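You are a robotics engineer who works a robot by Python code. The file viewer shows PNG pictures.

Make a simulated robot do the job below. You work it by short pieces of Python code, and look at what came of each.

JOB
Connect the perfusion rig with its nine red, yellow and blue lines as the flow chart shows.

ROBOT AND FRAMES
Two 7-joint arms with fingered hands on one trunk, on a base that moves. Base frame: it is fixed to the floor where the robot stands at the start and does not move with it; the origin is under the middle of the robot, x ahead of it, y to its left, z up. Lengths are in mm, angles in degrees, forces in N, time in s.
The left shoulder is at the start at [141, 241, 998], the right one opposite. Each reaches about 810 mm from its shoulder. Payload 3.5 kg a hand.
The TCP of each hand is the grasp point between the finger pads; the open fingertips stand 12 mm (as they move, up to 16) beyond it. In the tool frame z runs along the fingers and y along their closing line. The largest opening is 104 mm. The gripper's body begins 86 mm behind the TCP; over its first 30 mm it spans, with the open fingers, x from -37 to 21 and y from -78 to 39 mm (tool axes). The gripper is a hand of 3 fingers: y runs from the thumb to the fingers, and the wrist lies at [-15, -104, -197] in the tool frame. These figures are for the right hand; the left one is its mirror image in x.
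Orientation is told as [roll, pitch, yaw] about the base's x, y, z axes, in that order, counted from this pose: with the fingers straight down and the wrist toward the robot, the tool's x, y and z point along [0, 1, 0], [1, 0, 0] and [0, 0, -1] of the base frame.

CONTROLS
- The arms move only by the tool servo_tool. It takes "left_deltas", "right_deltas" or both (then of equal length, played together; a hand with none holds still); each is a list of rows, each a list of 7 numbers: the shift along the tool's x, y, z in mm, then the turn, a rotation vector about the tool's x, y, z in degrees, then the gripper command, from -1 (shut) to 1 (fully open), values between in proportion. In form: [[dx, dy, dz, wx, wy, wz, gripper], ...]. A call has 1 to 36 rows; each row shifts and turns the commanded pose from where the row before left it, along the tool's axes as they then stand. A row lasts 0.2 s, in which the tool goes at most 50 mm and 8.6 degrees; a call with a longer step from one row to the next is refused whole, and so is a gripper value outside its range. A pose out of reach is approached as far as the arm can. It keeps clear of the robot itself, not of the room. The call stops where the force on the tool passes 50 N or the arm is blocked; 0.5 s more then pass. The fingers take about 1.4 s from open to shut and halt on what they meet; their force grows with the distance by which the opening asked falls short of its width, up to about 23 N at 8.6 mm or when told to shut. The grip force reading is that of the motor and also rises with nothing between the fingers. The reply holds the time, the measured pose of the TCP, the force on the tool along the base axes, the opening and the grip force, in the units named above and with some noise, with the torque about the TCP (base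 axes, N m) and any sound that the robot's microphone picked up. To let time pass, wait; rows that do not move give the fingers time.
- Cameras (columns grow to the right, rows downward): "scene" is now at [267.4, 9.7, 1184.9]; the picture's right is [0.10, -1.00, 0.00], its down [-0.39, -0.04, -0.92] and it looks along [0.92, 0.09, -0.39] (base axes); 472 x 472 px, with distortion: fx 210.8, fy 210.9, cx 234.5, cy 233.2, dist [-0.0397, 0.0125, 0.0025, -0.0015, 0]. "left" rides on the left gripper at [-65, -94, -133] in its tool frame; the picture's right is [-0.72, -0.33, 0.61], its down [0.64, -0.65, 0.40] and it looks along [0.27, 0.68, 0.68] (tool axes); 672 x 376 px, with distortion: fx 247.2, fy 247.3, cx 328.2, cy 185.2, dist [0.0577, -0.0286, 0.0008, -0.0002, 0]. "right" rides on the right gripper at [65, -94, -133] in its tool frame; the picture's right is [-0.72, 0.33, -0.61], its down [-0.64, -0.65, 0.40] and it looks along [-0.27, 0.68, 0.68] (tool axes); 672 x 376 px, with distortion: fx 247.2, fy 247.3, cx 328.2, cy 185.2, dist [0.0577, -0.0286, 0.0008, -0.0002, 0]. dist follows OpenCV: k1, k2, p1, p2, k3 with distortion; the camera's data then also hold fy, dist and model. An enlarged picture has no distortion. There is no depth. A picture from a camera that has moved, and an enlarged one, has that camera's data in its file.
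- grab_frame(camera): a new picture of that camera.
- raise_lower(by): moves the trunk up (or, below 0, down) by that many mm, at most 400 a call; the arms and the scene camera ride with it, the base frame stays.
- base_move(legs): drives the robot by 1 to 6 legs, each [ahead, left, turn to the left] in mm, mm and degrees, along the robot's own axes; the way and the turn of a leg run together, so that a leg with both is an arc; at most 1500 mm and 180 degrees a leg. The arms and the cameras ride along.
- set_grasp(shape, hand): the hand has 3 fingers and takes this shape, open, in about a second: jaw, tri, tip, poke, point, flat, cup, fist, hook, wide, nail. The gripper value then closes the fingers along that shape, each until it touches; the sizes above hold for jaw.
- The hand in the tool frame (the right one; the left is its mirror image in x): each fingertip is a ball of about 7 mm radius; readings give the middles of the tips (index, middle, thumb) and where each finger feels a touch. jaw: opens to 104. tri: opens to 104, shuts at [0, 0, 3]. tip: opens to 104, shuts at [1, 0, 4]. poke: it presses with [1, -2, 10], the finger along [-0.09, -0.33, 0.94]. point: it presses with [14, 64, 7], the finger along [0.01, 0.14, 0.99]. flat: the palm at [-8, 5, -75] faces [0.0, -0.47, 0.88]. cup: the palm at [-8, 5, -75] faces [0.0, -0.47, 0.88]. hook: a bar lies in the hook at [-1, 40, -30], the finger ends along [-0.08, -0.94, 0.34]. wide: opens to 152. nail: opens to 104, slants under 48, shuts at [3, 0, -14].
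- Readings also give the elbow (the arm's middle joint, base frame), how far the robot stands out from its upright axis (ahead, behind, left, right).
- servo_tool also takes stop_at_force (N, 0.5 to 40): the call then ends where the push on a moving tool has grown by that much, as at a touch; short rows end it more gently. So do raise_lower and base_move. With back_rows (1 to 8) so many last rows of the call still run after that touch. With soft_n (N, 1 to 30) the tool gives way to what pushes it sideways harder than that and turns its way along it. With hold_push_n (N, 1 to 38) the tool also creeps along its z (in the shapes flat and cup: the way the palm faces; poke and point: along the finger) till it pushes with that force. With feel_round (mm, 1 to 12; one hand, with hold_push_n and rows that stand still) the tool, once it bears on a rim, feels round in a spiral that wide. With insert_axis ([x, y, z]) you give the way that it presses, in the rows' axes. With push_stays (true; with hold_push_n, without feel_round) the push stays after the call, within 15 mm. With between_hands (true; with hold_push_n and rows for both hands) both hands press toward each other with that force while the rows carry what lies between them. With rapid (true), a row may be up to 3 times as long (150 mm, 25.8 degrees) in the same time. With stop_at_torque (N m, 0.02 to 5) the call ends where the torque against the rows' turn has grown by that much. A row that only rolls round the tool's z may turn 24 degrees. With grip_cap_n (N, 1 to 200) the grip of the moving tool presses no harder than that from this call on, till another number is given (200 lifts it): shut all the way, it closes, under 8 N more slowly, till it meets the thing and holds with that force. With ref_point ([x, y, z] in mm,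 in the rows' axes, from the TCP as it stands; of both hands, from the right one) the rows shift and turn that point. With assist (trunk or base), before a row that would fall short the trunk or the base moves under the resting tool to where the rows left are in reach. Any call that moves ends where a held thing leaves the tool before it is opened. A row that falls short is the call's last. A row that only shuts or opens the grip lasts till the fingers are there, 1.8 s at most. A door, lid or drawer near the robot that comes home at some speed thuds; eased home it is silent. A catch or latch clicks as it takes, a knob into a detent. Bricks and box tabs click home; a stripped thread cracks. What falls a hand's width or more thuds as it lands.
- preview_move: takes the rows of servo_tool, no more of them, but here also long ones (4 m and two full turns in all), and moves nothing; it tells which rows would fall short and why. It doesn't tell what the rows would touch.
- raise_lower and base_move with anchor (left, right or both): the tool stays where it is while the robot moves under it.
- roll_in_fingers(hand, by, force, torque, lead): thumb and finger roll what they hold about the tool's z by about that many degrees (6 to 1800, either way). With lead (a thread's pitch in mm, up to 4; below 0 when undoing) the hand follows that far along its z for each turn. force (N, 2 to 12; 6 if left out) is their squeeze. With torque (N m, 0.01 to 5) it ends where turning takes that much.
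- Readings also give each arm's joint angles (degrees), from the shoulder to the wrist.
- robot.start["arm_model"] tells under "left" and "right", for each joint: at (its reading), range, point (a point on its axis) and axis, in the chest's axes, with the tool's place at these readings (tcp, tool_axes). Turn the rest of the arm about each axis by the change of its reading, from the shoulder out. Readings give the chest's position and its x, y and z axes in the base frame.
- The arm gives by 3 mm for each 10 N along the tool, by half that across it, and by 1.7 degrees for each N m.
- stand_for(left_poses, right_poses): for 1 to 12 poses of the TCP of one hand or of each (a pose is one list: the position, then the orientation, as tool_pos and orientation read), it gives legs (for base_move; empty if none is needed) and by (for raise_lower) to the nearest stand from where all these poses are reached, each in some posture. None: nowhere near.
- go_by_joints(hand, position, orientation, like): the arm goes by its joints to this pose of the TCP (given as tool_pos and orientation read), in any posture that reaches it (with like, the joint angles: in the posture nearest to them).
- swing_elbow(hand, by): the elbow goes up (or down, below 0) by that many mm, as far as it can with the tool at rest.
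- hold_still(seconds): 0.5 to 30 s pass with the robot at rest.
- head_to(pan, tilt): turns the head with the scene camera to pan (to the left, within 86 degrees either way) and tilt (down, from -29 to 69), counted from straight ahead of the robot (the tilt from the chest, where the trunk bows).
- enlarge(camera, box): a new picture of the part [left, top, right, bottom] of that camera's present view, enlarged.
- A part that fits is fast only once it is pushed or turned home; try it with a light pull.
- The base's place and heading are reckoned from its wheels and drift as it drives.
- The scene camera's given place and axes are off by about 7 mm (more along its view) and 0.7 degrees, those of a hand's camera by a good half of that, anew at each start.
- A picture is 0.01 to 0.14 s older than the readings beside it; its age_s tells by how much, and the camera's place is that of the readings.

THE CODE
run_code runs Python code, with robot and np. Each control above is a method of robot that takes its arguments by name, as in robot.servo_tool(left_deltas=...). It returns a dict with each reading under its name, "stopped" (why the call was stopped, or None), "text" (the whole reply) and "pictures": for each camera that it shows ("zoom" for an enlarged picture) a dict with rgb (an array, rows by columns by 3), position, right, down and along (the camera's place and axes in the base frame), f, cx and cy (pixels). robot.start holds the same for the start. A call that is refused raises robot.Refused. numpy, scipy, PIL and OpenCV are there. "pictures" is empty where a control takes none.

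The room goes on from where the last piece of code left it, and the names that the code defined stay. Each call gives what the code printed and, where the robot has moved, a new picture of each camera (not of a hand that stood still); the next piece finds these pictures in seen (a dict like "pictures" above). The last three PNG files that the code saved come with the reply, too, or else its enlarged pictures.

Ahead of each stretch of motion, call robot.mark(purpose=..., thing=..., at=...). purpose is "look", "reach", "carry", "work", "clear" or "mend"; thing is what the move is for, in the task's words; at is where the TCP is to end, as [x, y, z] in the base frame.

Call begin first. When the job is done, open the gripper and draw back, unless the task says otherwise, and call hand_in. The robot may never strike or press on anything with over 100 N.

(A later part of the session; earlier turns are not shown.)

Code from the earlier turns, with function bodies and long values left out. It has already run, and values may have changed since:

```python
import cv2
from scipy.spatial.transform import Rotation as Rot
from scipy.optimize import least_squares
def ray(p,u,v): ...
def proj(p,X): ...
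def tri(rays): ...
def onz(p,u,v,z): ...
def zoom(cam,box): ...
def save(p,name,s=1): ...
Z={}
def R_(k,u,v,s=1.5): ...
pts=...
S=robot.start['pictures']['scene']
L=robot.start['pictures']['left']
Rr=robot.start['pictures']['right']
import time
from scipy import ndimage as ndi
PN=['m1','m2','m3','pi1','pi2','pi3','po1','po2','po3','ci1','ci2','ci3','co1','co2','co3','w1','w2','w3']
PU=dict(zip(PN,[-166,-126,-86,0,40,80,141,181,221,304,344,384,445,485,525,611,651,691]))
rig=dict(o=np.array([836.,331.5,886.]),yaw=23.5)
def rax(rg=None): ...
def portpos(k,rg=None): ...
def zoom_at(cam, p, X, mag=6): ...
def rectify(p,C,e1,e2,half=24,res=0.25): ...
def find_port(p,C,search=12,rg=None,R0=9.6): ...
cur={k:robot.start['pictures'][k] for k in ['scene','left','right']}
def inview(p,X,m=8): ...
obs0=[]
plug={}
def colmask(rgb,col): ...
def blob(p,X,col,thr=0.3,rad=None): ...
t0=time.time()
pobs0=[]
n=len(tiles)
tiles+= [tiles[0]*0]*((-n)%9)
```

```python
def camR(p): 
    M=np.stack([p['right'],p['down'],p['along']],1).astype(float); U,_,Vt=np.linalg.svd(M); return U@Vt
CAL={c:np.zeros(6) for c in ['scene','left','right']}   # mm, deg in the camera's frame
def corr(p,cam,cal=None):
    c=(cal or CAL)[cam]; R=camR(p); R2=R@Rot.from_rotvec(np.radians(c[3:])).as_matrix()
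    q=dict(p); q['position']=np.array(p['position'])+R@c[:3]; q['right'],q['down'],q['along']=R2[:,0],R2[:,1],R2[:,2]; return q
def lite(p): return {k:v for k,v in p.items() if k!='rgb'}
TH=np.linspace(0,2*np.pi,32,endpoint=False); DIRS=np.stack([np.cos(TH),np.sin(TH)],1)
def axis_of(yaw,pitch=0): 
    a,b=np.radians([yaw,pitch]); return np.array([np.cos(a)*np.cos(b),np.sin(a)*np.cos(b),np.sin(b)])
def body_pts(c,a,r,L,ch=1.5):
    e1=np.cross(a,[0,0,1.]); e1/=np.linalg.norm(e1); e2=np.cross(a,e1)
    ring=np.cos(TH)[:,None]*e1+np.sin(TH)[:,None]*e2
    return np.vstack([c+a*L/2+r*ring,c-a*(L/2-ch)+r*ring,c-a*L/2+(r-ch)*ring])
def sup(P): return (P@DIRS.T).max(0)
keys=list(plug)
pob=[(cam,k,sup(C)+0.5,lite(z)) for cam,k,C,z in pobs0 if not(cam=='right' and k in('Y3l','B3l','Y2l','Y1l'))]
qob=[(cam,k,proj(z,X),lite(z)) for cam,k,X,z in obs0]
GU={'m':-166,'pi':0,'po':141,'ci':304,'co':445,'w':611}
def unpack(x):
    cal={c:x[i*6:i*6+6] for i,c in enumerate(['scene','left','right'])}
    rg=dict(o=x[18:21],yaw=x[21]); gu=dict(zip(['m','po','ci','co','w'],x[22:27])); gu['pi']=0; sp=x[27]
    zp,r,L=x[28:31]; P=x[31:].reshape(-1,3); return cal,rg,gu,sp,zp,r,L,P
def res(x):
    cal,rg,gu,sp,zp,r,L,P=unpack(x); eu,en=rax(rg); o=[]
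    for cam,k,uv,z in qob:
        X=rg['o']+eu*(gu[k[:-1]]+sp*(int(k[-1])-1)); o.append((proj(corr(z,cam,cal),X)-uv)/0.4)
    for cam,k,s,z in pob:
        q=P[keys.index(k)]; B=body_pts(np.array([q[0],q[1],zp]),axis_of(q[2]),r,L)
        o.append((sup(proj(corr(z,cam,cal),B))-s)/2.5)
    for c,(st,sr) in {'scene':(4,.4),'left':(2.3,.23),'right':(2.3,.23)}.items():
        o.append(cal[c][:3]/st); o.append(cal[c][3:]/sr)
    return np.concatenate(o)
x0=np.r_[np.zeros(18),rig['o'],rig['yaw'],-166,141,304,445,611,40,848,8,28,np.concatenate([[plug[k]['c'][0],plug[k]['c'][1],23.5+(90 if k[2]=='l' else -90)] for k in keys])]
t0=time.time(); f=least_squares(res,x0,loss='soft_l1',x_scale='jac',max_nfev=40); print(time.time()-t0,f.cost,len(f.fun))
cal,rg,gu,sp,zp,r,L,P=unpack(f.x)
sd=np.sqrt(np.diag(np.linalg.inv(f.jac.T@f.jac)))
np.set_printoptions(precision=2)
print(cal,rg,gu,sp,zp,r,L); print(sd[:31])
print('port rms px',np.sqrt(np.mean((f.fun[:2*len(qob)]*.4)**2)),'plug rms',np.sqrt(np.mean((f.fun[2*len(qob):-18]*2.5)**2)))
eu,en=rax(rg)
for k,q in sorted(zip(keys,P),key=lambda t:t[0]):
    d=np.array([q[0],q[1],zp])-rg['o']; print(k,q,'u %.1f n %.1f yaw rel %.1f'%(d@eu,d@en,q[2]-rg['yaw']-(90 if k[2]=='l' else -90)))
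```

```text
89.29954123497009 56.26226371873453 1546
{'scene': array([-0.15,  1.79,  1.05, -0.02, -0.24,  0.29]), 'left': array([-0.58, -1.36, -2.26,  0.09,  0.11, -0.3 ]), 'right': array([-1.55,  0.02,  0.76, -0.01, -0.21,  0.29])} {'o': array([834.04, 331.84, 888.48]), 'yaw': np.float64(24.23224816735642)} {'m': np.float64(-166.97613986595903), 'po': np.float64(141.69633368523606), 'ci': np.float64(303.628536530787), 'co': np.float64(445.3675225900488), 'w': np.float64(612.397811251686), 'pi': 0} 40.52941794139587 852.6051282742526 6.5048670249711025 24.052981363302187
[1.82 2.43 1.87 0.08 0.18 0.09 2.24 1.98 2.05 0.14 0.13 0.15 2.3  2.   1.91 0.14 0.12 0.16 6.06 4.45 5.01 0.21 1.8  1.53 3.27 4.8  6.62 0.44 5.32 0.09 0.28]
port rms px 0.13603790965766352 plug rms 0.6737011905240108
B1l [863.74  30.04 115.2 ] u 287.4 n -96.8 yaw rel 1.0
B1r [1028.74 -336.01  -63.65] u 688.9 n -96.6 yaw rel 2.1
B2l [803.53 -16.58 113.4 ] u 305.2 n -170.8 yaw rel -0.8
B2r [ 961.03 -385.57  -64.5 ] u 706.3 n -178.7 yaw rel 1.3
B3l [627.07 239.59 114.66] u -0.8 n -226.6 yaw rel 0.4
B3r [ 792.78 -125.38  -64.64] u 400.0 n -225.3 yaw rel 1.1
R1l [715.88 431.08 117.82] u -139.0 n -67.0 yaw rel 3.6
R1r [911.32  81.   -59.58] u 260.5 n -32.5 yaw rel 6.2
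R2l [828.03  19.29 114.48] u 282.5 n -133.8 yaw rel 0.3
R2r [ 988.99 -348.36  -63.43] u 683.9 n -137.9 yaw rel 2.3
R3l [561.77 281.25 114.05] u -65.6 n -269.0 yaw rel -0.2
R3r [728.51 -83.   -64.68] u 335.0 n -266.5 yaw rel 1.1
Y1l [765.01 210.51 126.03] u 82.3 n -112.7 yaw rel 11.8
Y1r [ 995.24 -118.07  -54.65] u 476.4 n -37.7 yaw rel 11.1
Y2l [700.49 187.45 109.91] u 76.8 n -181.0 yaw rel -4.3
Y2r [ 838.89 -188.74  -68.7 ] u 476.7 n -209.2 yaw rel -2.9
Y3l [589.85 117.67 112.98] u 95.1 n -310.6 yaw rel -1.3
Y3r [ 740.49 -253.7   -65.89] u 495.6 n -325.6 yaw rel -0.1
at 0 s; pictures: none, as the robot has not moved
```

```python
CAL.update({k:v.copy() for k,v in cal.items()})
rig=dict(o=rg['o'].copy(),yaw=float(rg['yaw']))
for k in PN: PU[k]=float(gu[k[:-1]]+sp*(int(k[-1])-1))
ZP=float(zp-rig['o'][2]); PR,PL=float(r),float(L)
def to_rig(X,rg=None):
    rg=rg or rig; eu,en=rax(rg); d=np.array(X)-rg['o']; return np.array([d@eu,d@en,d[2]])
def W(u,n,z=0,rg=None):
    rg=rg or rig; eu,en=rax(rg); return rg['o']+u*eu+n*en+np.array([0,0,z])
for k,q in zip(keys,P):
    plug[k]=dict(r=to_rig([q[0],q[1],zp]),yaw=float(q[2]-rig['yaw']))
R0=np.array([[0,1,0],[1,0,0],[0,0,-1.]]).T
def o2R(o): return Rot.from_euler('xyz',o,degrees=True).as_matrix()@R0
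def R2o(R): return Rot.from_matrix(R@R0.T).as_euler('xyz',degrees=True)
EZ=np.array([0,0,1.]); SG={'right':-1,'left':1}
def gripR(h,yaw,lean=30,roll=0):
    a=axis_of(yaw); l=np.radians(lean)
    z=-EZ*np.cos(l)+a*np.sin(l); x=SG[h]*(a*np.cos(l)+EZ*np.sin(l)); R=np.stack([x,np.cross(z,x),z],1)
    return Rot.from_rotvec(a*np.radians(roll)*SG[h]).as_matrix()@R
AM=robot.start['arm_model']
def fk(h,q):
    m=AM[h]; R=np.eye(3); t=np.zeros(3); pts_=[]
    for i in range(7):
        p=np.array(m['point'][i]); ax=np.array(m['axis'][i]); ax=ax/np.linalg.norm(ax)
        pts_.append(R@p+t)
        Ri=Rot.from_rotvec(ax*np.radians(q[i]-m['at'][i])).as_matrix()
        t=R@(p-Ri@p)+t; R=R@Ri
    return R@np.array(m['tcp'])+t,R@np.array(m['tool_axes']).T,np.array(pts_)
def ik(h,p,R,q0,elb=None):
    rg_=np.array(AM[h]['range'])
    def e(q):
        a,B,J=fk(h,q); o=[a-p,Rot.from_matrix(B@R.T).as_rotvec()*300,(q-q0)*0.002]
        if elb is not None: o.append([(J[3][2]-elb)*.02])
        return np.concatenate(o)
    f=least_squares(e,np.clip(q0,rg_[:,0]+1,rg_[:,1]-1),bounds=(rg_[:,0],rg_[:,1]),max_nfev=60)
    return f.x,np.linalg.norm(f.fun[:6]),fk(h,f.x)[2]
def pose(p,R): return [float(v) for v in np.r_[p,R2o(R)]]
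def pickpose(k,lean=30):
    h='left' if k[2]=='l' else 'right'; return W(*plug[k]['r']),gripR(h,plug[k]['yaw']+rig['yaw'],lean)
def inspose(h,k,lean=30,back=12): return W(PU[k],-back),gripR(h,rig['yaw'],lean)
for ln,a,b in [('R1','m1','pi2'),('Y1','po1','ci3'),('Y3','po3','ci1'),('B1','co3','w3')]:
    s=robot.stand_for(left_poses=[pose(*pickpose(ln+'l')),pose(*inspose('left',a))],right_poses=[pose(*pickpose(ln+'r')),pose(*inspose('right',b))])
    print(ln,s['text'])
np.set_printoptions(precision=0)
for (ub,nb,zc) in [(-20,-600,1200),(-20,-600,1300)]:
    print('stand',ub,nb,zc)
    C=W(ub,nb); C[2]=zc; Rc=Rot.from_euler('z',rig['yaw'],degrees=True).as_matrix()
    for h,nm,(p,R) in [('left','R1l',pickpose('R1l')),('right','R1r',pickpose('R1r')),('left','m1',inspose('left','m1')),('right','pi2',inspose('right','pi2')),('left','m3',inspose('left','m3')),('right','pi1',inspose('right','pi1')),('left','R3l',pickpose('R3l')),('right','R3r',pickpose('R3r'))]:
        q,e,J=ik(h,Rc.T@(p-C),Rc.T@R,np.array([60,45,-40,80,100,-50,50.]),elb=-150)
        print(h,nm,q,round(e,1),'elbow',J[3],'wrist',J[5])
np.set_printoptions(precision=2)
```

```text
R1 legs: [[225.0, 150.0, 0.0], [0.0, 0.0, 15.0]]
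by: 0.0
Y1 legs: [[300.0, 0.0, 0.0], [0.0, 0.0, 15.0]]
by: 0.0
Y3 legs: [[225.0, 150.0, 0.0]]
by: 0.0
B1 legs: [[450.0, -225.0, 0.0], [0.0, 0.0, 15.0]]
by: 100.0
stand -20 -600 1200
left R1l [ 59.   9. -76.  75.  13. -96.  53.] 0.0 elbow [ 282.  262. -150.] wrist [ 434.   27. -169.]
right R1r [ 53.  34. -66.  85.  15. -77.  34.] 0.0 elbow [ 240. -385. -150.] wrist [ 454. -207. -169.]
left m1 [ 53.  29. -50.  73.  77. -56. -76.] 0.0 elbow [ 249.  370. -150.] wrist [ 503.  251. -133.]
right pi2 [ 56.  20. -56.  71.  69. -53. -66.] 0.0 elbow [ 271. -321. -150.] wrist [ 502. -165. -133.]
left m3 [ 56.  21. -55.  71.  69. -53. -67.] 0.0 elbow [ 270.  325. -150.] wrist [ 503.  170. -133.]
right pi1 [ 57.  14. -56.  68.  65. -53. -63.] 0.0 elbow [ 278. -292. -150.] wrist [ 502. -125. -133.]
left R3l [  74.    1. -110.  108.   42. -115.  100.] 0.0 elbow [307. 217. -93.] wrist [ 226.  -40. -169.]
right R3r [ 10.  63. -43. 136.   3. -91.  47.] 0.0 elbow [  67. -500. -150.] wrist [ 227. -271. -169.]
stand -20 -600 1300
left R1l [ 61.   3. -98.  57.  23. -79.  68.] 0.0 elbow [ 283.  230. -150.] wrist [ 434.   27. -269.]
right R1r [ 57.  29. -88.  68.  16. -61.  51.] 0.0 elbow [ 254. -361. -150.] wrist [ 454. -207. -269.]
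left m1 [ 56.  28. -71.  58.  97. -38. -92.] 0.0 elbow [ 256.  356. -150.] wrist [ 503.  251. -233.]
right pi2 [ 58.  18. -77.  55.  89. -33. -79.] 0.0 elbow [ 275. -306. -150.] wrist [ 502. -165. -233.]
left m3 [ 58.  18. -76.  55.  89. -34. -80.] 0.0 elbow [ 274.  309. -150.] wrist [ 503.  170. -233.]
right pi1 [ 59.  12. -77.  51.  86. -33. -75.] 0.0 elbow [ 281. -274. -150.] wrist [ 502. -125. -233.]
left R3l [  51.    3. -105.   93.   15. -110.   86.] 0.2 elbow [ 250.  230. -197.] wrist [ 226.  -40. -269.]
right R3r [ 26.  61. -76. 120.  -6. -81.  66.] 0.0 elbow [ 101. -491. -150.] wrist [ 227. -271. -269.]
at 0 s; pictures: scene
```

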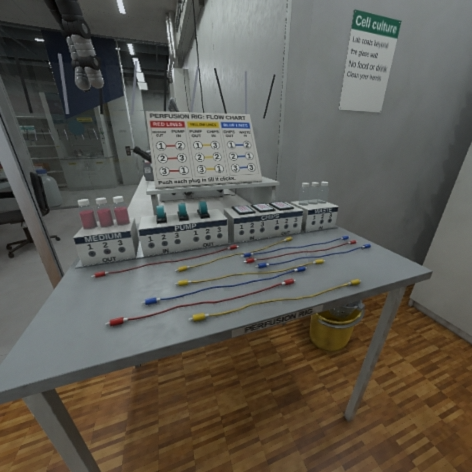

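```python
Sc=corr(S,'scene')
for u,v in [(410,305),(440,322),(470,340),(348,418)]: print('wall/leg',to_rig(onz(Sc,u,v,0)))
Rc_=corr(Rr,'right')
for u,v in [(425,290),(430,330),(440,370),(470,285),(400,285)]: print('wall R',to_rig(onz(Rc_,u,v,0)))
ST=dict(robot.start)
def upd(r,show=False):
    for k,v in r.items():
        if k not in('pictures',): ST[k]=v
    if r.get('stopped'): print('STOPPED:',r['stopped'])
    if show: print(r['text'])
    return r
def robot_rig():
    x,y,h=ST['robot x, y, heading']; q=to_rig([x,y,0]); return q[0],q[1],h-rig['yaw']
def drive_legs(u,n):
    x,y,h=ST['robot x, y, heading']; T=W(u,n); d=T[:2]-np.array([x,y]); a=np.radians(h); dh=rig['yaw']-h; t=np.radians(dh)
    loc=np.array([[np.cos(a),np.sin(a)],[-np.sin(a),np.cos(a)]])@d
    if abs(t)>1e-3:
        V=np.array([[np.sin(t),-(1-np.cos(t))],[1-np.cos(t),np.sin(t)]])/t; loc=np.linalg.solve(V,loc)
    return [[float(loc[0]),float(loc[1]),float(dh)]]
print(drive_legs(20,-620))
robot.mark(purpose='reach',thing='first red line',at=[float(v) for v in W(*plug['R1l']['r'])])
r=upd(robot.raise_lower(by=270,anchor='both'),True)
```

```text
wall/leg [1800.93  126.2  -888.48]
wall/leg [1827.34  -68.   -888.48]
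wall/leg [1838.34 -230.36 -888.48]
wall/leg [ 737.89 -297.6  -888.48]
wall R [2298.77 -355.3  -888.48]
wall R [2260.72 -644.35 -888.48]
wall R [2291.38 -892.37 -888.48]
wall R [3123.79 -228.57 -888.48]
wall R [1973.1  -350.01 -888.48]
[[286.31110585556513, 0.02788484486739865, 24.332248167356422]]
t: 4.7
left_tool_pos: [467.2, 193.4, 1252.4]
left_orientation: [0.0, -0.1, 0.0]
left_wrist_force: [0.3, 0.1, 0.2]
left_ft_torque: [0.0, 0.0, 0.05]
left_grip_width: 103.8
left_grasp_force: 0.1
left_shape: jaw
left_fingertips: [[-6.2, 58.6, 1.9], [11.0, 59.2, 3.1], [1.0, -58.9, 2.3]]
left_joint angles: [129.1, 48.9, -96.6, 114.5, 85.1, -83.0, 65.9]
left_elbow: [232.9, 447.9, 1394.4]
right_tool_pos: [404.9, -244.8, 1185.5]
right_orientation: [0.0, -0.1, 0.0]
right_wrist_force: [0.3, 0.0, -1.4]
right_ft_torque: [0.0, -0.03, 0.01]
right_grip_width: 103.7
right_grasp_force: 0.1
right_shape: jaw
right_fingertips: [[5.6, 58.0, 2.7], [-10.5, 59.1, 3.8], [-0.1, -59.1, 1.5]]
right_joint angles: [128.3, 67.0, -101.6, 135.2, 78.7, -80.7, 69.3]
right_elbow: [169.1, -508.1, 1346.8]
trunk travel left (down, up): [-369.0, 385.0]
robot x, y, heading: [-1.0, -0.3, -0.1]
stands out: [544.0, 240.0, 513.0, 570.0]
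chest position: [28.6, -0.0, 1276.1]
chest axes: [[0.9969, 0.0, -0.0785], [0.0, 1.0, 0.0], [0.0785, 0.0, 0.9969]]
head pan, tilt: [5.5, 23.2]
at 5 s; pictures: scene
```

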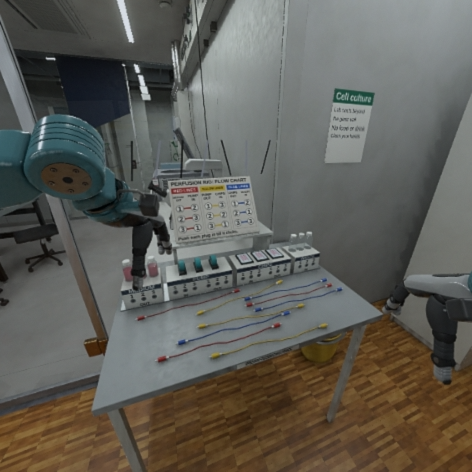

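```python
def grab(cam): return robot.grab_frame(camera=cam)['pictures'][cam]
EP=0; RIGS={0:rig}
POBS=[dict(ep=0,cam=cam,k=k,uv=uv,p=z,view=('s',cam)) for cam,k,uv,z in qob]
VIEW=[0]
def see_ports(cam,groups=range(6),search=6,mag=6,p=None,show=False,store=True):
    p=corr(p or grab(cam),cam); out={}; VIEW[0]+=1; tiles=[]
    for g in groups:
        ks=[k for k in PN[g*3:g*3+3] if inview(p,portpos(k),4)]
        if not ks: continue
        Xs=np.array([portpos(k) for k in ks]); uv=np.atleast_2d(proj(p,Xs)); h,w=p['rgb'].shape[:2]
        sc=p['f']/np.min((Xs-p['position'])@p['along']); ext=uv.max(0)-uv.min(0)+2*(search+16)*sc
        m=min(mag,w/ext[0],h/ext[1]); m=max(m,1.05)
        z0=zoom_at(cam,p,Xs.mean(0),m); z=corr(z0,cam)
        for k in ks:
            if not inview(z,portpos(k),10): continue
            f=find_port(z,portpos(k),search=search)
            if f is None: continue
            ok=f['score']>.88 and f['rms']<.15 and abs(f['r']-9.6)<.6
            if show: print(cam,k,f['d'],round(f['score'],2),round(f['r'],2),round(f['rms'],2),ok)
            if ok:
                out[k]=f['d']
                if store: POBS.append(dict(ep=EP,cam=cam,k=k,uv=proj(z,f['X']),p=lite(z0),view=(VIEW[0],cam)))
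    return out
p=corr(seen['scene'],'scene')
for u,v in [(0,412),(60,398),(100,386),(138,480)]: print('floor',to_rig(onz(p,u,v,0)))
print('corner',to_rig(onz(p,93,412,846)),to_rig(onz(p,381,313,846)),to_rig(onz(p,115,312,846)))
print(see_ports('scene',search=10,show=True))
```

```text
floor [-1100.92   374.44  -888.48]
floor [-791.42  343.35 -888.48]
floor [-566.71  343.67 -888.48]
floor [-290.9  -192.63 -888.48]
corner [-234.11 -359.29  -42.48] [ 759.9  -347.49  -42.48] [-241.04    5.32  -42.48]
scene m1 [1.43 2.1 ] 0.99 9.57 0.01 True
scene m2 [1.4  2.09] 0.99 9.61 0.02 True
scene m3 [1.28 2.1 ] 0.99 9.59 0.02 True
scene pi1 [1.11 2.06] 0.98 9.53 0.02 True
scene pi2 [1.08 2.07] 0.99 9.59 0.03 True
scene pi3 [0.88 2.09] 0.99 9.64 0.04 True
scene po1 [0.69 2.01] 0.99 9.63 0.04 True
scene po2 [0.66 2.04] 0.98 9.62 0.03 True
scene po3 [0.56 1.99] 0.99 9.59 0.04 True
scene ci1 [0.33 2.  ] 0.99 9.53 0.04 True
scene ci2 [0.31 1.99] 0.99 9.6 0.03 True
scene ci3 [0.05 1.97] 0.99 9.63 0.06 True
scene co1 [-0.06  2.05] 0.98 9.63 0.05 True
scene co2 [-0.13  2.06] 0.98 9.53 0.05 True
scene co3 [-0.22  2.05] 0.98 9.57 0.05 True
scene w1 [-0.64  1.75] 0.98 9.53 0.03 True
scene w2 [-0.71  1.73] 0.99 9.54 0.04 True
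scene w3 [-0.88  1.71] 0.98 9.55 0.04 True
{'m1': array([1.43, 2.1 ]), 'm2': array([1.4 , 2.09]), 'm3': array([1.28, 2.1 ]), 'pi1': array([1.11, 2.06]), 'pi2': array([1.08, 2.07]), 'pi3': array([0.88, 2.09]), 'po1': array([0.69, 2.01]), 'po2': array([0.66, 2.04]), 'po3': array([0.56, 1.99]), 'ci1': array([0.33, 2.  ]), 'ci2': array([0.31, 1.99]), 'ci3': array([0.05, 1.97]), 'co1': array([-0.06,  2.05]), 'co2': array([-0.13,  2.06]), 'co3': array([-0.22,  2.05]), 'w1': array([-0.64,  1.75]), 'w2': array([-0.71,  1.73]), 'w3': array([-0.88,  1.71])}
at 5 s; pictures: 089_zoom.png, 090_zoom.png, 091_zoom.png
```

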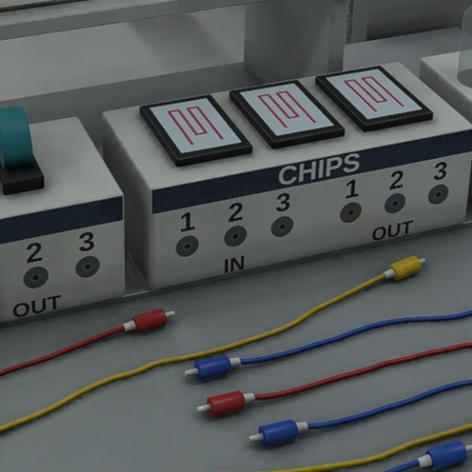

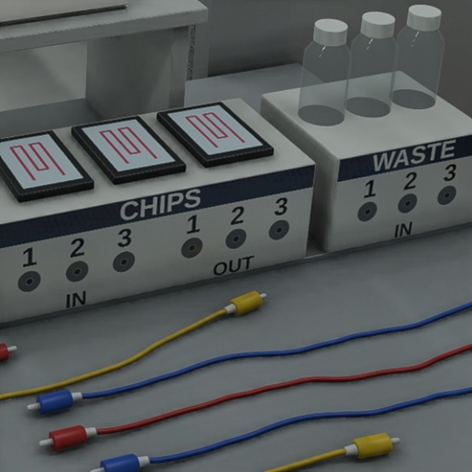

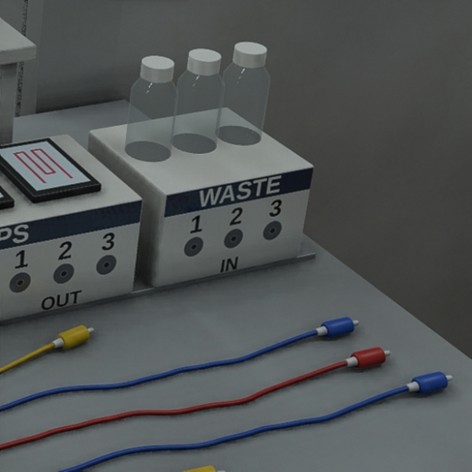

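```python
robot.mark(purpose='reach',thing='first red line',at=[float(v) for v in W(*plug['R1l']['r'])])
r=upd(robot.base_move(legs=drive_legs(20,-620)))
r=upd(robot.head_to(pan=0,tilt=46))
r=upd(robot.set_grasp(shape='tip',hand='left'))
r=upd(robot.set_grasp(shape='tip',hand='right'),True)
print(robot_rig())
```

```text
t: 9.8
left_tool_pos: [646.1, 425.4, 1254.5]
left_orientation: [0.0, 0.0, 23.6]
left_wrist_force: [0.8, 0.8, -0.3]
left_ft_torque: [0.0, 0.0, 0.0]
left_grip_width: 97.9
left_grasp_force: 0.0
left_shape: tip
left_fingertips: [[-0.3, 58.1, 2.0], [8.4, -4.0, -47.5], [0.0, -60.5, 2.7]]
left_joint angles: [129.2, 48.9, -96.6, 114.4, 85.2, -83.1, 65.9]
left_elbow: [327.0, 566.1, 1395.0]
right_tool_pos: [763.0, -4.0, 1187.5]
right_orientation: [0.0, 0.0, 23.4]
right_wrist_force: [0.5, 0.2, 0.6]
right_ft_torque: [0.0, -0.02, -0.01]
right_grip_width: 97.9
right_grasp_force: 0.1
right_shape: tip
right_fingertips: [[-0.2, 57.5, 1.7], [-9.1, -2.7, -45.6], [-0.1, -59.1, 1.5]]
right_joint angles: [128.4, 67.1, -101.5, 135.3, 78.8, -80.8, 69.2]
right_elbow: [651.2, -336.4, 1347.6]
trunk travel left (down, up): [-370.0, 385.0]
robot x, y, heading: [295.0, 64.9, 23.5]
stands out: [535.0, 240.0, 513.0, 570.0]
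chest position: [321.0, 74.4, 1275.2]
chest axes: [[0.9145, 0.3969, -0.0786], [-0.3982, 0.9173, 0.0], [0.0721, 0.0313, 0.9969]]
head pan, tilt: [0.0, 46.1]
(np.float64(22.17427018607397), np.float64(-601.1084484959042), -0.7322481673564205)
at 10 s; pictures: scene, right, left
```

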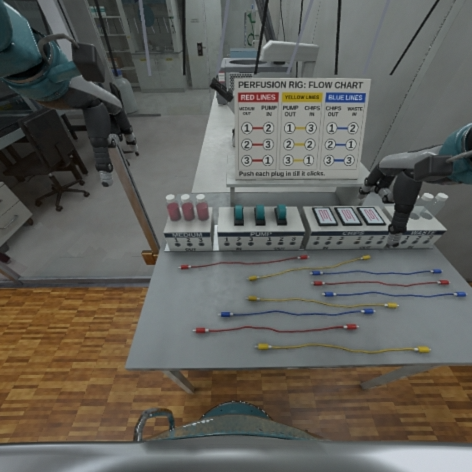

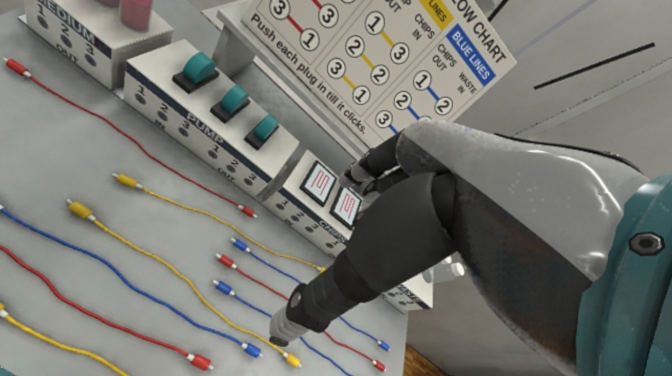

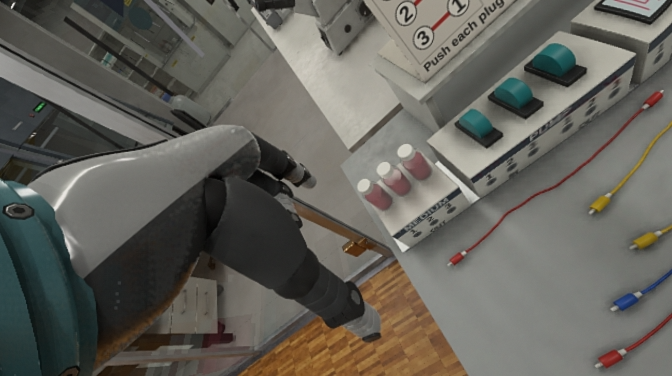

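```python
np.set_printoptions(precision=3)
for cam in ['scene','left','right']:
    A=[grab(cam) for i in range(4)]
    print(cam,np.std([a['position'] for a in A],0),np.degrees(np.std([a['along'] for a in A],0)))
np.set_printoptions(precision=2)
def new_epoch():
    global EP,rig
    EP+=1; rig=dict(o=rig['o'].copy(),yaw=rig['yaw']); RIGS[EP]=rig
new_epoch()
for cam in ['scene','left','right']:
    print(cam,see_ports(cam,search=14))
```

```text
scene [0. 0. 0.] [0. 0. 0.]
left [0. 0. 0.] [0. 0. 0.]
right [0. 0. 0.] [0.    0.002 0.   ]
scene {'m1': array([3.15, 4.64]), 'm2': array([3.16, 4.88]), 'm3': array([3.12, 5.13]), 'pi1': array([3.46, 5.63]), 'pi2': array([3.65, 5.88]), 'pi3': array([3.73, 6.12]), 'po1': array([4.08, 6.29]), 'po2': array([4.4 , 6.53]), 'po3': array([4.68, 6.75]), 'ci1': array([5.56, 7.3 ]), 'ci2': array([6.06, 7.52]), 'ci3': array([6.41, 7.77]), 'co1': array([7.37, 8.24]), 'co2': array([8.04, 8.48]), 'co3': array([8.65, 8.71]), 'w1': array([10.19,  9.26]), 'w2': array([11.02,  9.48]), 'w3': array([11.8 ,  9.72])}
left {'m1': array([2.3 , 5.25]), 'm2': array([2.63, 5.72]), 'm3': array([2.96, 6.2 ]), 'pi1': array([4.14, 7.53]), 'pi2': array([4.84, 8.  ]), 'pi3': array([5.45, 8.48]), 'po1': array([6.93, 9.29]), 'po2': array([7.96, 9.81]), 'po3': array([ 8.99, 10.34]), 'ci1': array([11.47, 11.64])}
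right {'m1': array([0.35, 5.  ]), 'm2': array([0.37, 5.39]), 'm3': array([0.39, 5.78]), 'pi1': array([0.83, 6.44]), 'pi2': array([1.2 , 6.86]), 'pi3': array([1.51, 7.27]), 'po1': array([2.34, 7.63]), 'po2': array([3.03, 8.09]), 'po3': array([3.73, 8.55]), 'ci1': array([5.41, 9.02]), 'ci2': array([6.47, 9.47]), 'ci3': array([7.46, 9.91]), 'co1': array([ 9.22, 10.28])}
at 17 s; pictures: 125_zoom.png, 126_zoom.png, 127_zoom.png
```

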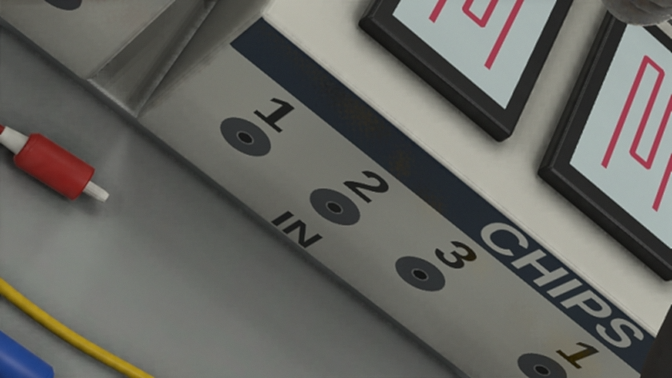

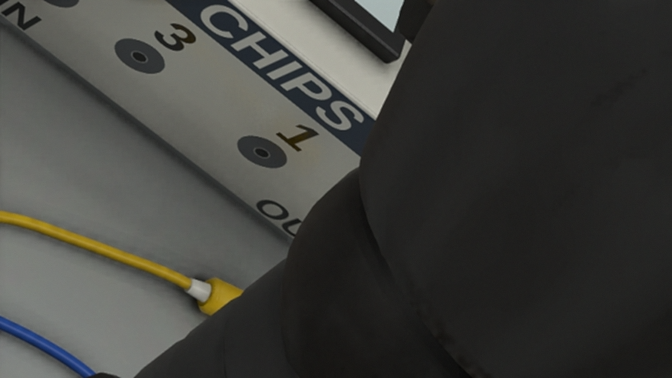

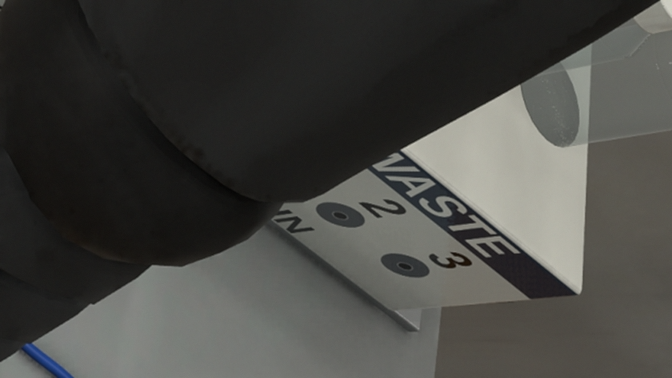

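```python
CAMS=['scene','left','right']; GN=['m','po','ci','co','w']
GEO=dict(gu=np.array([PU[g+'1'] for g in GN]),sp=float(sp))
def views():
    V={}
    for o in POBS:
        if 'xy' not in o:
            p=o['p']; o['xy']=np.array([(o['uv'][0]-p['cx'])/p['f'],(o['uv'][1]-p['cy'])/p['f']])
        v=V.setdefault(o['view'],dict(ep=o['ep'],cam=o['cam'],pos=np.array(o['p']['position'],float),R=camR(o['p']),k=[],xy=[],f=[]))
        v['k'].append(o['k']); v['xy'].append(o['xy']); v['f'].append(o['p']['f'])
    for v in V.values():
        v['xy']=np.array(v['xy']); v['g']=np.array([(['pi']+GN).index(k[:-1]) for k in v['k']]); v['i']=np.array([int(k[-1])-1 for k in v['k']])
    return V
def vres(v,c,o,yaw,gu,sp):
    a=np.radians(yaw); eu=np.array([np.sin(a),-np.cos(a),0]); X=o+np.outer(np.r_[0,gu][v['g']]+sp*v['i'],eu)
    R2=v['R']@Rot.from_rotvec(np.radians(c[3:])).as_matrix(); Y=(X-v['pos']-v['R']@c[:3])@R2
    return (Y[:,:2]/Y[:,2:]-v['xy']).ravel()
def whiten(v,st=.3,sr=.05):
    rg=RIGS[v['ep']]; c=CAL[v['cam']]; a=(rg['o'],rg['yaw'],GEO['gu'],GEO['sp']); r0=vres(v,c,*a)
    s=np.array([st]*3+[sr]*3); J=np.stack([vres(v,c+np.eye(6)[i]*s[i],*a)-r0 for i in range(6)],1)
    d=np.linalg.norm(np.array([portpos(k,rg) for k in v['k']])-v['pos'],axis=1)
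    sig=np.repeat(np.hypot(.25/np.array(v['f']),.08/d),2)
    v['W']=np.linalg.inv(np.linalg.cholesky(J@J.T+np.diag(sig**2)))
def bundle(show=True):
    V=views(); eps=sorted({v['ep'] for v in V.values()})
    for v in V.values(): whiten(v)
    def res(x):
        o=[]
        for v in V.values():
            i=CAMS.index(v['cam']); j=25+3*eps.index(v['ep'])
            o.append(v['W']@vres(v,x[i*6:i*6+6],np.array([x[j],x[j+1],x[18]]),x[j+2],x[19:24],x[24]))
        o.append(x[:18]/np.r_[4,4,6,.4,.4,.4,[2.5,2.5,3.5,.25,.25,.25]*2]); return np.concatenate(o)
    x0=np.r_[np.concatenate([CAL[c] for c in CAMS]),rig['o'][2],GEO['gu'],GEO['sp'],np.concatenate([[*RIGS[e]['o'][:2],RIGS[e]['yaw']] for e in eps])]
    f=least_squares(res,x0,loss='soft_l1',f_scale=2,x_scale='jac',max_nfev=20); x=f.x
    for i,c in enumerate(CAMS): CAL[c]=x[i*6:i*6+6].copy()
    GEO['gu']=x[19:24].copy(); GEO['sp']=float(x[24])
    for k in PN: PU[k]=float(np.r_[0,GEO['gu']][(['pi']+GN).index(k[:-1])]+GEO['sp']*(int(k[-1])-1))
    for j,e in enumerate(eps): RIGS[e]['o']=np.array([x[25+3*j],x[26+3*j],x[18]]); RIGS[e]['yaw']=float(x[27+3*j])
    if show:
        sd=np.sqrt(np.diag(np.linalg.inv(f.jac.T@f.jac)))
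        print('chi2/n',round(np.mean(f.fun**2),2),len(f.fun),'views',len(V))
        for i,c in enumerate(CAMS): print(c,CAL[c],'+-',sd[i*6:i*6+6])
        print('z',round(x[18],2),round(sd[18],2),GEO,'rig',rig,sd[-3:])
    return V
V=bundle()
for key,v in V.items():
    rg=RIGS[v['ep']]; r_=vres(v,CAL[v['cam']],rg['o'],rg['yaw'],GEO['gu'],GEO['sp']).reshape(-1,2)
    print(key,len(r_),'mean mrad',r_.mean(0)*1e3,'sd',r_.std(0)*1e3)
```

```text
chi2/n 0.2 224 views 7
scene [ 0.16  0.47 -0.14 -0.07 -0.32  0.26] +- [1.81 1.79 1.68 0.12 0.1  0.08]
left [ 1.28 -1.49 -3.5  -0.05  0.16 -0.32] +- [1.4  1.62 1.83 0.1  0.08 0.09]
right [-2.78 -0.61  0.24  0.1  -0.33  0.23] +- [1.74 1.45 1.77 0.1  0.08 0.09]
z 893.72 2.09 {'gu': array([-164.7 ,  139.8 ,  299.51,  439.28,  603.94]), 'sp': 39.964919998504584} rig {'o': array([827.6 , 325.73, 893.72]), 'yaw': 23.962402722787058} [1.61 1.83 0.12]
('s', 'scene') 18 mean mrad [ 0.08 -0.15] sd [0.11 0.14]
('s', 'left') 16 mean mrad [-0.06  0.03] sd [0.2 0.1]
('s', 'right') 10 mean mrad [0.02 1.01] sd [0.09 0.23]
(1, 'scene') 18 mean mrad [0.05 0.29] sd [0.06 0.06]
(2, 'scene') 18 mean mrad [-0.22 -0.04] sd [0.09 0.12]
(3, 'left') 10 mean mrad [0.29 0.02] sd [0.21 0.08]
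(4, 'right') 13 mean mrad [-0.69 -1.58] sd [0.23 0.55]
at 17 s; pictures: none, as the robot has not moved
```

```python
def plug_view(cam,X,col,p=None,mag=6):
    p=corr(p or grab(cam),cam)
    if not inview(p,X,4): return None
    h,w=p['rgb'].shape[:2]; sc=p['f']/((X-p['position'])@p['along'])
    z=corr(zoom_at(cam,p,X,max(1.05,min(mag,h/(70*sc)))),cam)
    b=blob(z,X,col)
    if b is None: return None
    return dict(cam=cam,z=z,C=b[0],s=sup(b[0])+.5,sc=z['f']/((X-z['position'])@z['along']))
def fit_plug(k,vs,zfree=False,rl=False):
    q0=plug[k]
    def res(x):
        B=body_pts(W(x[0],x[1],x[3] if zfree else ZP),axis_of(x[2]+rig['yaw']),*( (x[4],x[5]) if rl else (PR,PL)))
        return np.concatenate([(sup(proj(v['z'],B))-v['s'])/v['sc'] for v in vs]+[[(x[3]-ZP)*1e-3,(x[4]-PR)*1e-3,(x[5]-PL)*1e-3]])
    f=least_squares(res,[q0['r'][0],q0['r'][1],q0['yaw'],ZP,PR,PL],loss='cauchy',f_scale=.5)
    return f.x,float(np.median(abs(f.fun)))
cur={c:grab(c) for c in CAMS}
PV={}
for k in ['R1l','R1r','Y1l','Y2l','B3l','R3l','R3r','R2l','B1l','B2l','B3r']:
    vs=[v for v in [plug_view(c,W(*plug[k]['r']),k[0],cur[c]) for c in CAMS] if v]; PV[k]=vs
    print(k,[v['cam'] for v in vs],fit_plug(k,vs,True,True))
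sc_=corr(cur['scene'],'scene')
z=corr(zoom('scene',[150,180,330,275]),'scene'); save(z,'a.png',2); Z['box']=z
z=corr(zoom('scene',[60,70,180,190]),'scene'); save(z,'b.png',2); Z['lh']=z
z=corr(zoom('scene',[345,130,465,250]),'scene'); save(z,'c.png',2); Z['rh']=z
```

```text
R1l ['scene', 'left', 'right'] (array([-137.02,  -65.94,   94.58,  -36.31,    6.23,   23.79]), 0.1149158256487568)
R1r ['scene', 'left', 'right'] (array([257.53, -31.88, -84.12, -35.93,   6.27,  23.8 ]), 0.12099652901339461)
Y1l ['scene', 'left', 'right'] (array([  81.37, -110.74,  100.74,  -36.46,    6.44,   24.19]), 0.15448898336934208)
Y2l ['scene', 'left', 'right'] (array([  76.1 , -178.12,   86.16,  -36.52,    6.35,   24.17]), 0.1564186435553281)
B3l ['scene', 'left'] (array([  -0.68, -223.08,   90.75,  -36.45,    6.28,   24.03]), 0.08257056163965479)
R3l ['scene', 'left'] (array([ -64.77, -264.92,   90.49,  -36.31,    6.21,   23.84]), 0.10320176293925952)
R3r ['scene', 'right'] (array([ 331.08, -262.77,  -89.44,  -35.3 ,    6.28,   23.76]), 0.13529406406905148)
R2l ['scene', 'right'] (array([ 279.25, -131.77,   90.  ,  -35.8 ,    6.26,   23.84]), 0.10821441980277263)
B1l ['scene', 'right'] (array([284.14, -94.99,  90.77, -36.27,   6.37,  24.07]), 0.17453381320037417)
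B2l ['scene', 'right'] (array([ 301.7 , -168.54,   89.58,  -35.71,    6.3 ,   23.97]), 0.17156998777244525)
B3r ['scene', 'right'] (array([ 394.9 , -222.16,  -89.64,  -34.93,    6.37,   23.74]), 0.1688581367802986)
at 25 s; pictures: a.png, b.png, c.png
```

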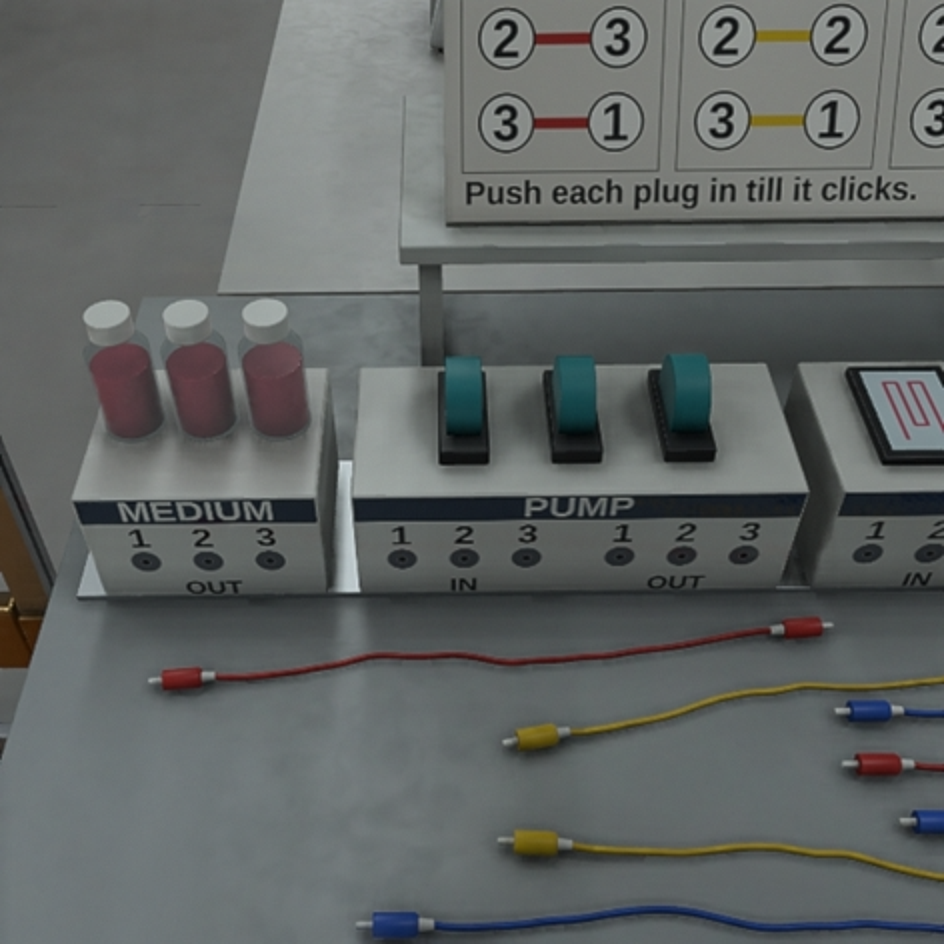

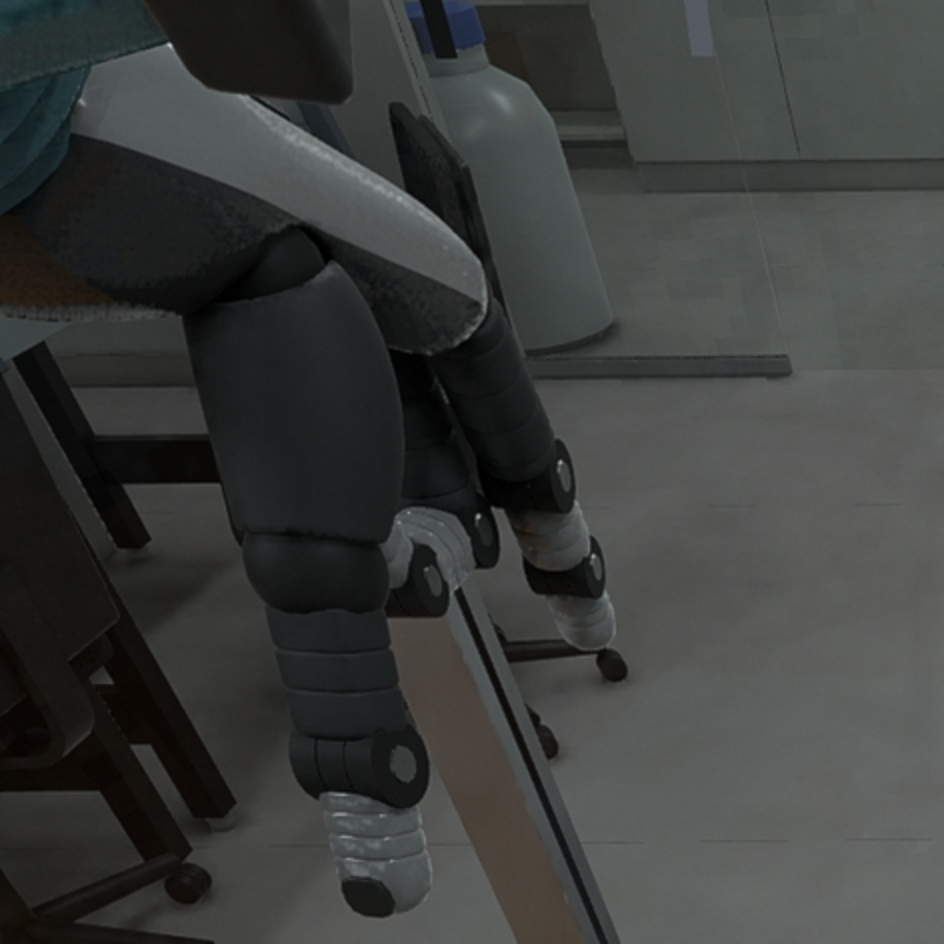

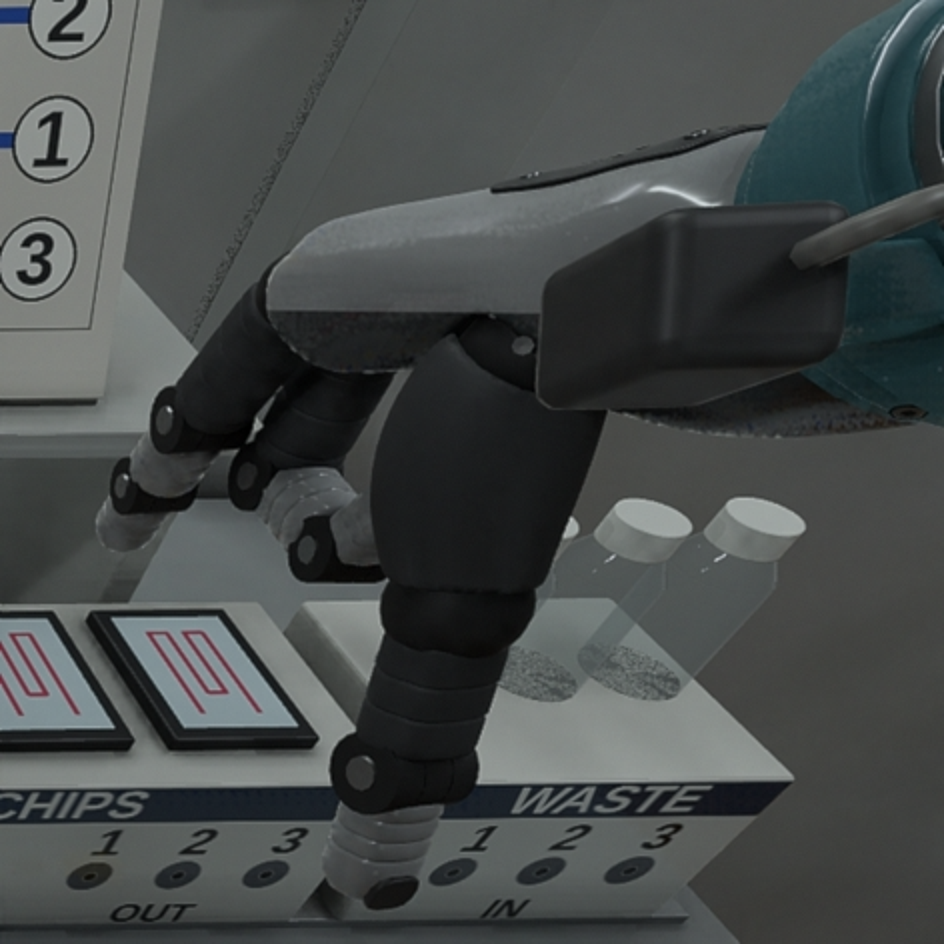

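```python
from scipy.spatial.transform import Slerp
from math import comb
def onpanel(p,u,v,n=0):
    o,d=ray(p,u,v); en=rax()[1]; return to_rig(o+d*((W(0,n)-o)@en)/(d@en))
print('box top',onpanel(Z['box'],356/2,497/2),onpanel(Z['box'],806/2,491/2),'plate edge',to_rig(onz(Z['box'],500/2,597/2,rig['o'][2]-42.3)))
ZP=-36.1; PR=6.3; PL=23.9
for k in plug:
    if k in PV:
        x,e=fit_plug(k,PV[k]); plug[k]=dict(r=np.array([x[0],x[1],ZP]),yaw=float(x[2]))
    else: plug[k]['r']=np.array([plug[k]['r'][0]*.987,plug[k]['r'][1]*.987,ZP])
HS=['left','right']; GR={'left':1.,'right':1.}
def tcp(h): return np.array(ST[h+'_tool_pos'],float),o2R(ST[h+'_orientation'])
def gval(w): return float(np.clip(2*w/104-1,-1,1))
def ease(t): return t*t*(3-2*t)
def ease2(t): return 0.6*ease(t)+0.4*t
def ramp(t,a,b): return ease2(float(np.clip((t-a)/(b-a),0,1)))
def bez(P,t): n=len(P)-1; return sum(comb(n,i)*t**i*(1-t)**(n-i)*np.array(P[i]) for i in range(n+1))
def seg(p0,R0_,g0,via,p1,R1,g1,n,rot=(0,1),gr=(0,1)):
    P=[p0]+list(via)+[p1]; ts=np.linspace(0,1,200); C=np.array([bez(P,t) for t in ts])
    s=np.r_[0,np.cumsum(np.linalg.norm(np.diff(C,axis=0),axis=1))]+ts*1e-6; s/=s[-1]
    sl=Slerp([0,1],Rot.from_matrix([R0_,R1])); out=[]
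    for i in range(1,n+1):
        t=i/n; e=ease2(t)
        out.append((np.array([np.interp(e,s,C[:,j]) for j in range(3)]),sl(ramp(t,*rot)).as_matrix(),g0+(g1-g0)*float(np.clip((t-gr[0])/(gr[1]-gr[0]),0,1))))
    return out
def to_rows(p,R,poses):
    rows=[]
    for q,Q,g in poses:
        rows.append([float(v) for v in np.r_[R.T@(q-p),Rot.from_matrix(R.T@Q).as_rotvec(degrees=True),np.clip(g,-1,1)]]); p,R=q,Q
    return rows
def plan(h,p1,R1=None,g=None,n=6,via=(),**k):
    p,R=tcp(h); return seg(p,R,GR[h],via,np.array(p1),R if R1 is None else R1,GR[h] if g is None else g,n,**k)
def mkrows(P): return {h+'_deltas':to_rows(*tcp(h),P[h]) for h in P}
def status(hs=HS):
    for h in hs:
        p,R=tcp(h); print(h,'rig',to_rig(p),'F',np.array([np.array(ST[h+'_wrist_force'])@a for a in (*rax(),EZ)]),'w',ST[h+'_grip_width'],'gf',ST[h+'_grasp_force'],'tips',ST[h+'_fingertips'],'q',np.round(ST[h+'_joint angles']).astype(int).tolist())
KNOWN=set(robot.start)
def extra(r):
    for l in r['text'].split('\n'):
        if l.split(':')[0] not in KNOWN: print('  >',l)
def run(P,**kw):
    rows=mkrows(P); r=upd(robot.servo_tool(**rows,**kw))
    for h in P: GR[h]=P[h][-1][2]
    extra(r); return r
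def prev(P):
    rows=mkrows(P)
    for k,v in rows.items(): v=np.array(v); print(k,len(v),'max step',np.linalg.norm(v[:,:3],axis=1).max().round(1),np.linalg.norm(v[:,3:6],axis=1).max().round(1))
    print(robot.preview_move(**rows)['text'])
def mark(purpose,thing,at): robot.mark(purpose=purpose,thing=thing,at=[float(v) for v in at])
LEAN=30
pl,Rl=pickpose('R1l'); tl=pl+EZ*32
tr=W(228,-58,ZP+62); Rr_=gripR('right',rig['yaw']-90+18)
P={'left':plan('left',tl,Rl,gval(26),15,via=[tl+EZ*120],rot=(0,.85),gr=(0,.6)),'right':plan('right',tr,Rr_,gval(26),15,via=[tr+EZ*110],rot=(0,.85),gr=(0,.6))}
prev(P)
```

```text
box top [-25.71  -0.    56.96] [246.77   0.    57.91] plate edge [ 64.71   1.29 -42.3 ]
left_deltas 15 max step 32.2 3.1
right_deltas 15 max step 26.8 3.6
every row is in reach
left fingertips at the last pose, as now bent (base frame): [[763.0, 453.0, 887.0], [716.0, 409.0, 934.0], [659.0, 397.0, 887.0]]
right fingertips at the last pose, as now bent (base frame): [[911.0, 133.0, 916.0], [853.0, 104.0, 963.0], [824.0, 55.0, 916.0]]
at 27 s; pictures: scene
```

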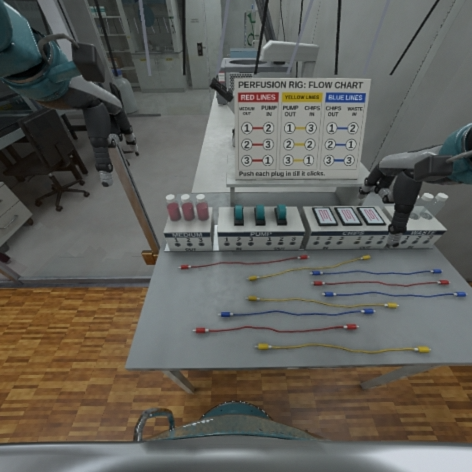

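```python
mark('reach','plugs of the first red line',pl)
r=run(P); status()
for h,t,R in [('left',tl,Rl),('right',tr,Rr_)]:
    p,Q=tcp(h); print(h,p-t,Rot.from_matrix(Q@R.T).as_rotvec(degrees=True))
print(ST['chest position'],ST['robot x, y, heading'])
```

```text
> left joints allow a turn about the tool's z of: [120.0, -70.0]
  > right joints allow a turn about the tool's z of: [130.0, -50.0]
left rig [-138.12  -67.09   -7.42] F [ 0.15 -0.4   0.2 ] w 23.2 gf 0.1 tips [[0.0, 19.0, 3.8], [8.3, -4.1, -48.5], [-0.3, -21.2, 3.1]] q [89, 13, -124, 86, 44, -81, 87]
right rig [226.98 -57.66  21.98] F [-0.16  0.62 -0.1 ] w 26.8 gf 0.1 tips [[-0.2, 19.9, 3.7], [-8.8, -4.0, -47.1], [-0.4, -21.0, 3.1]] q [93, 29, -123, 101, 30, -68, 70]
left [-1.46  0.64 -3.32] [-0.09 -0.05 -0.35]
right [-0.1   1.07 -3.92] [-0.34  0.23  0.14]
[321.1, 74.3, 1275.1] [295.0, 64.8, 23.5]
at 30 s; pictures: scene, right, left
```

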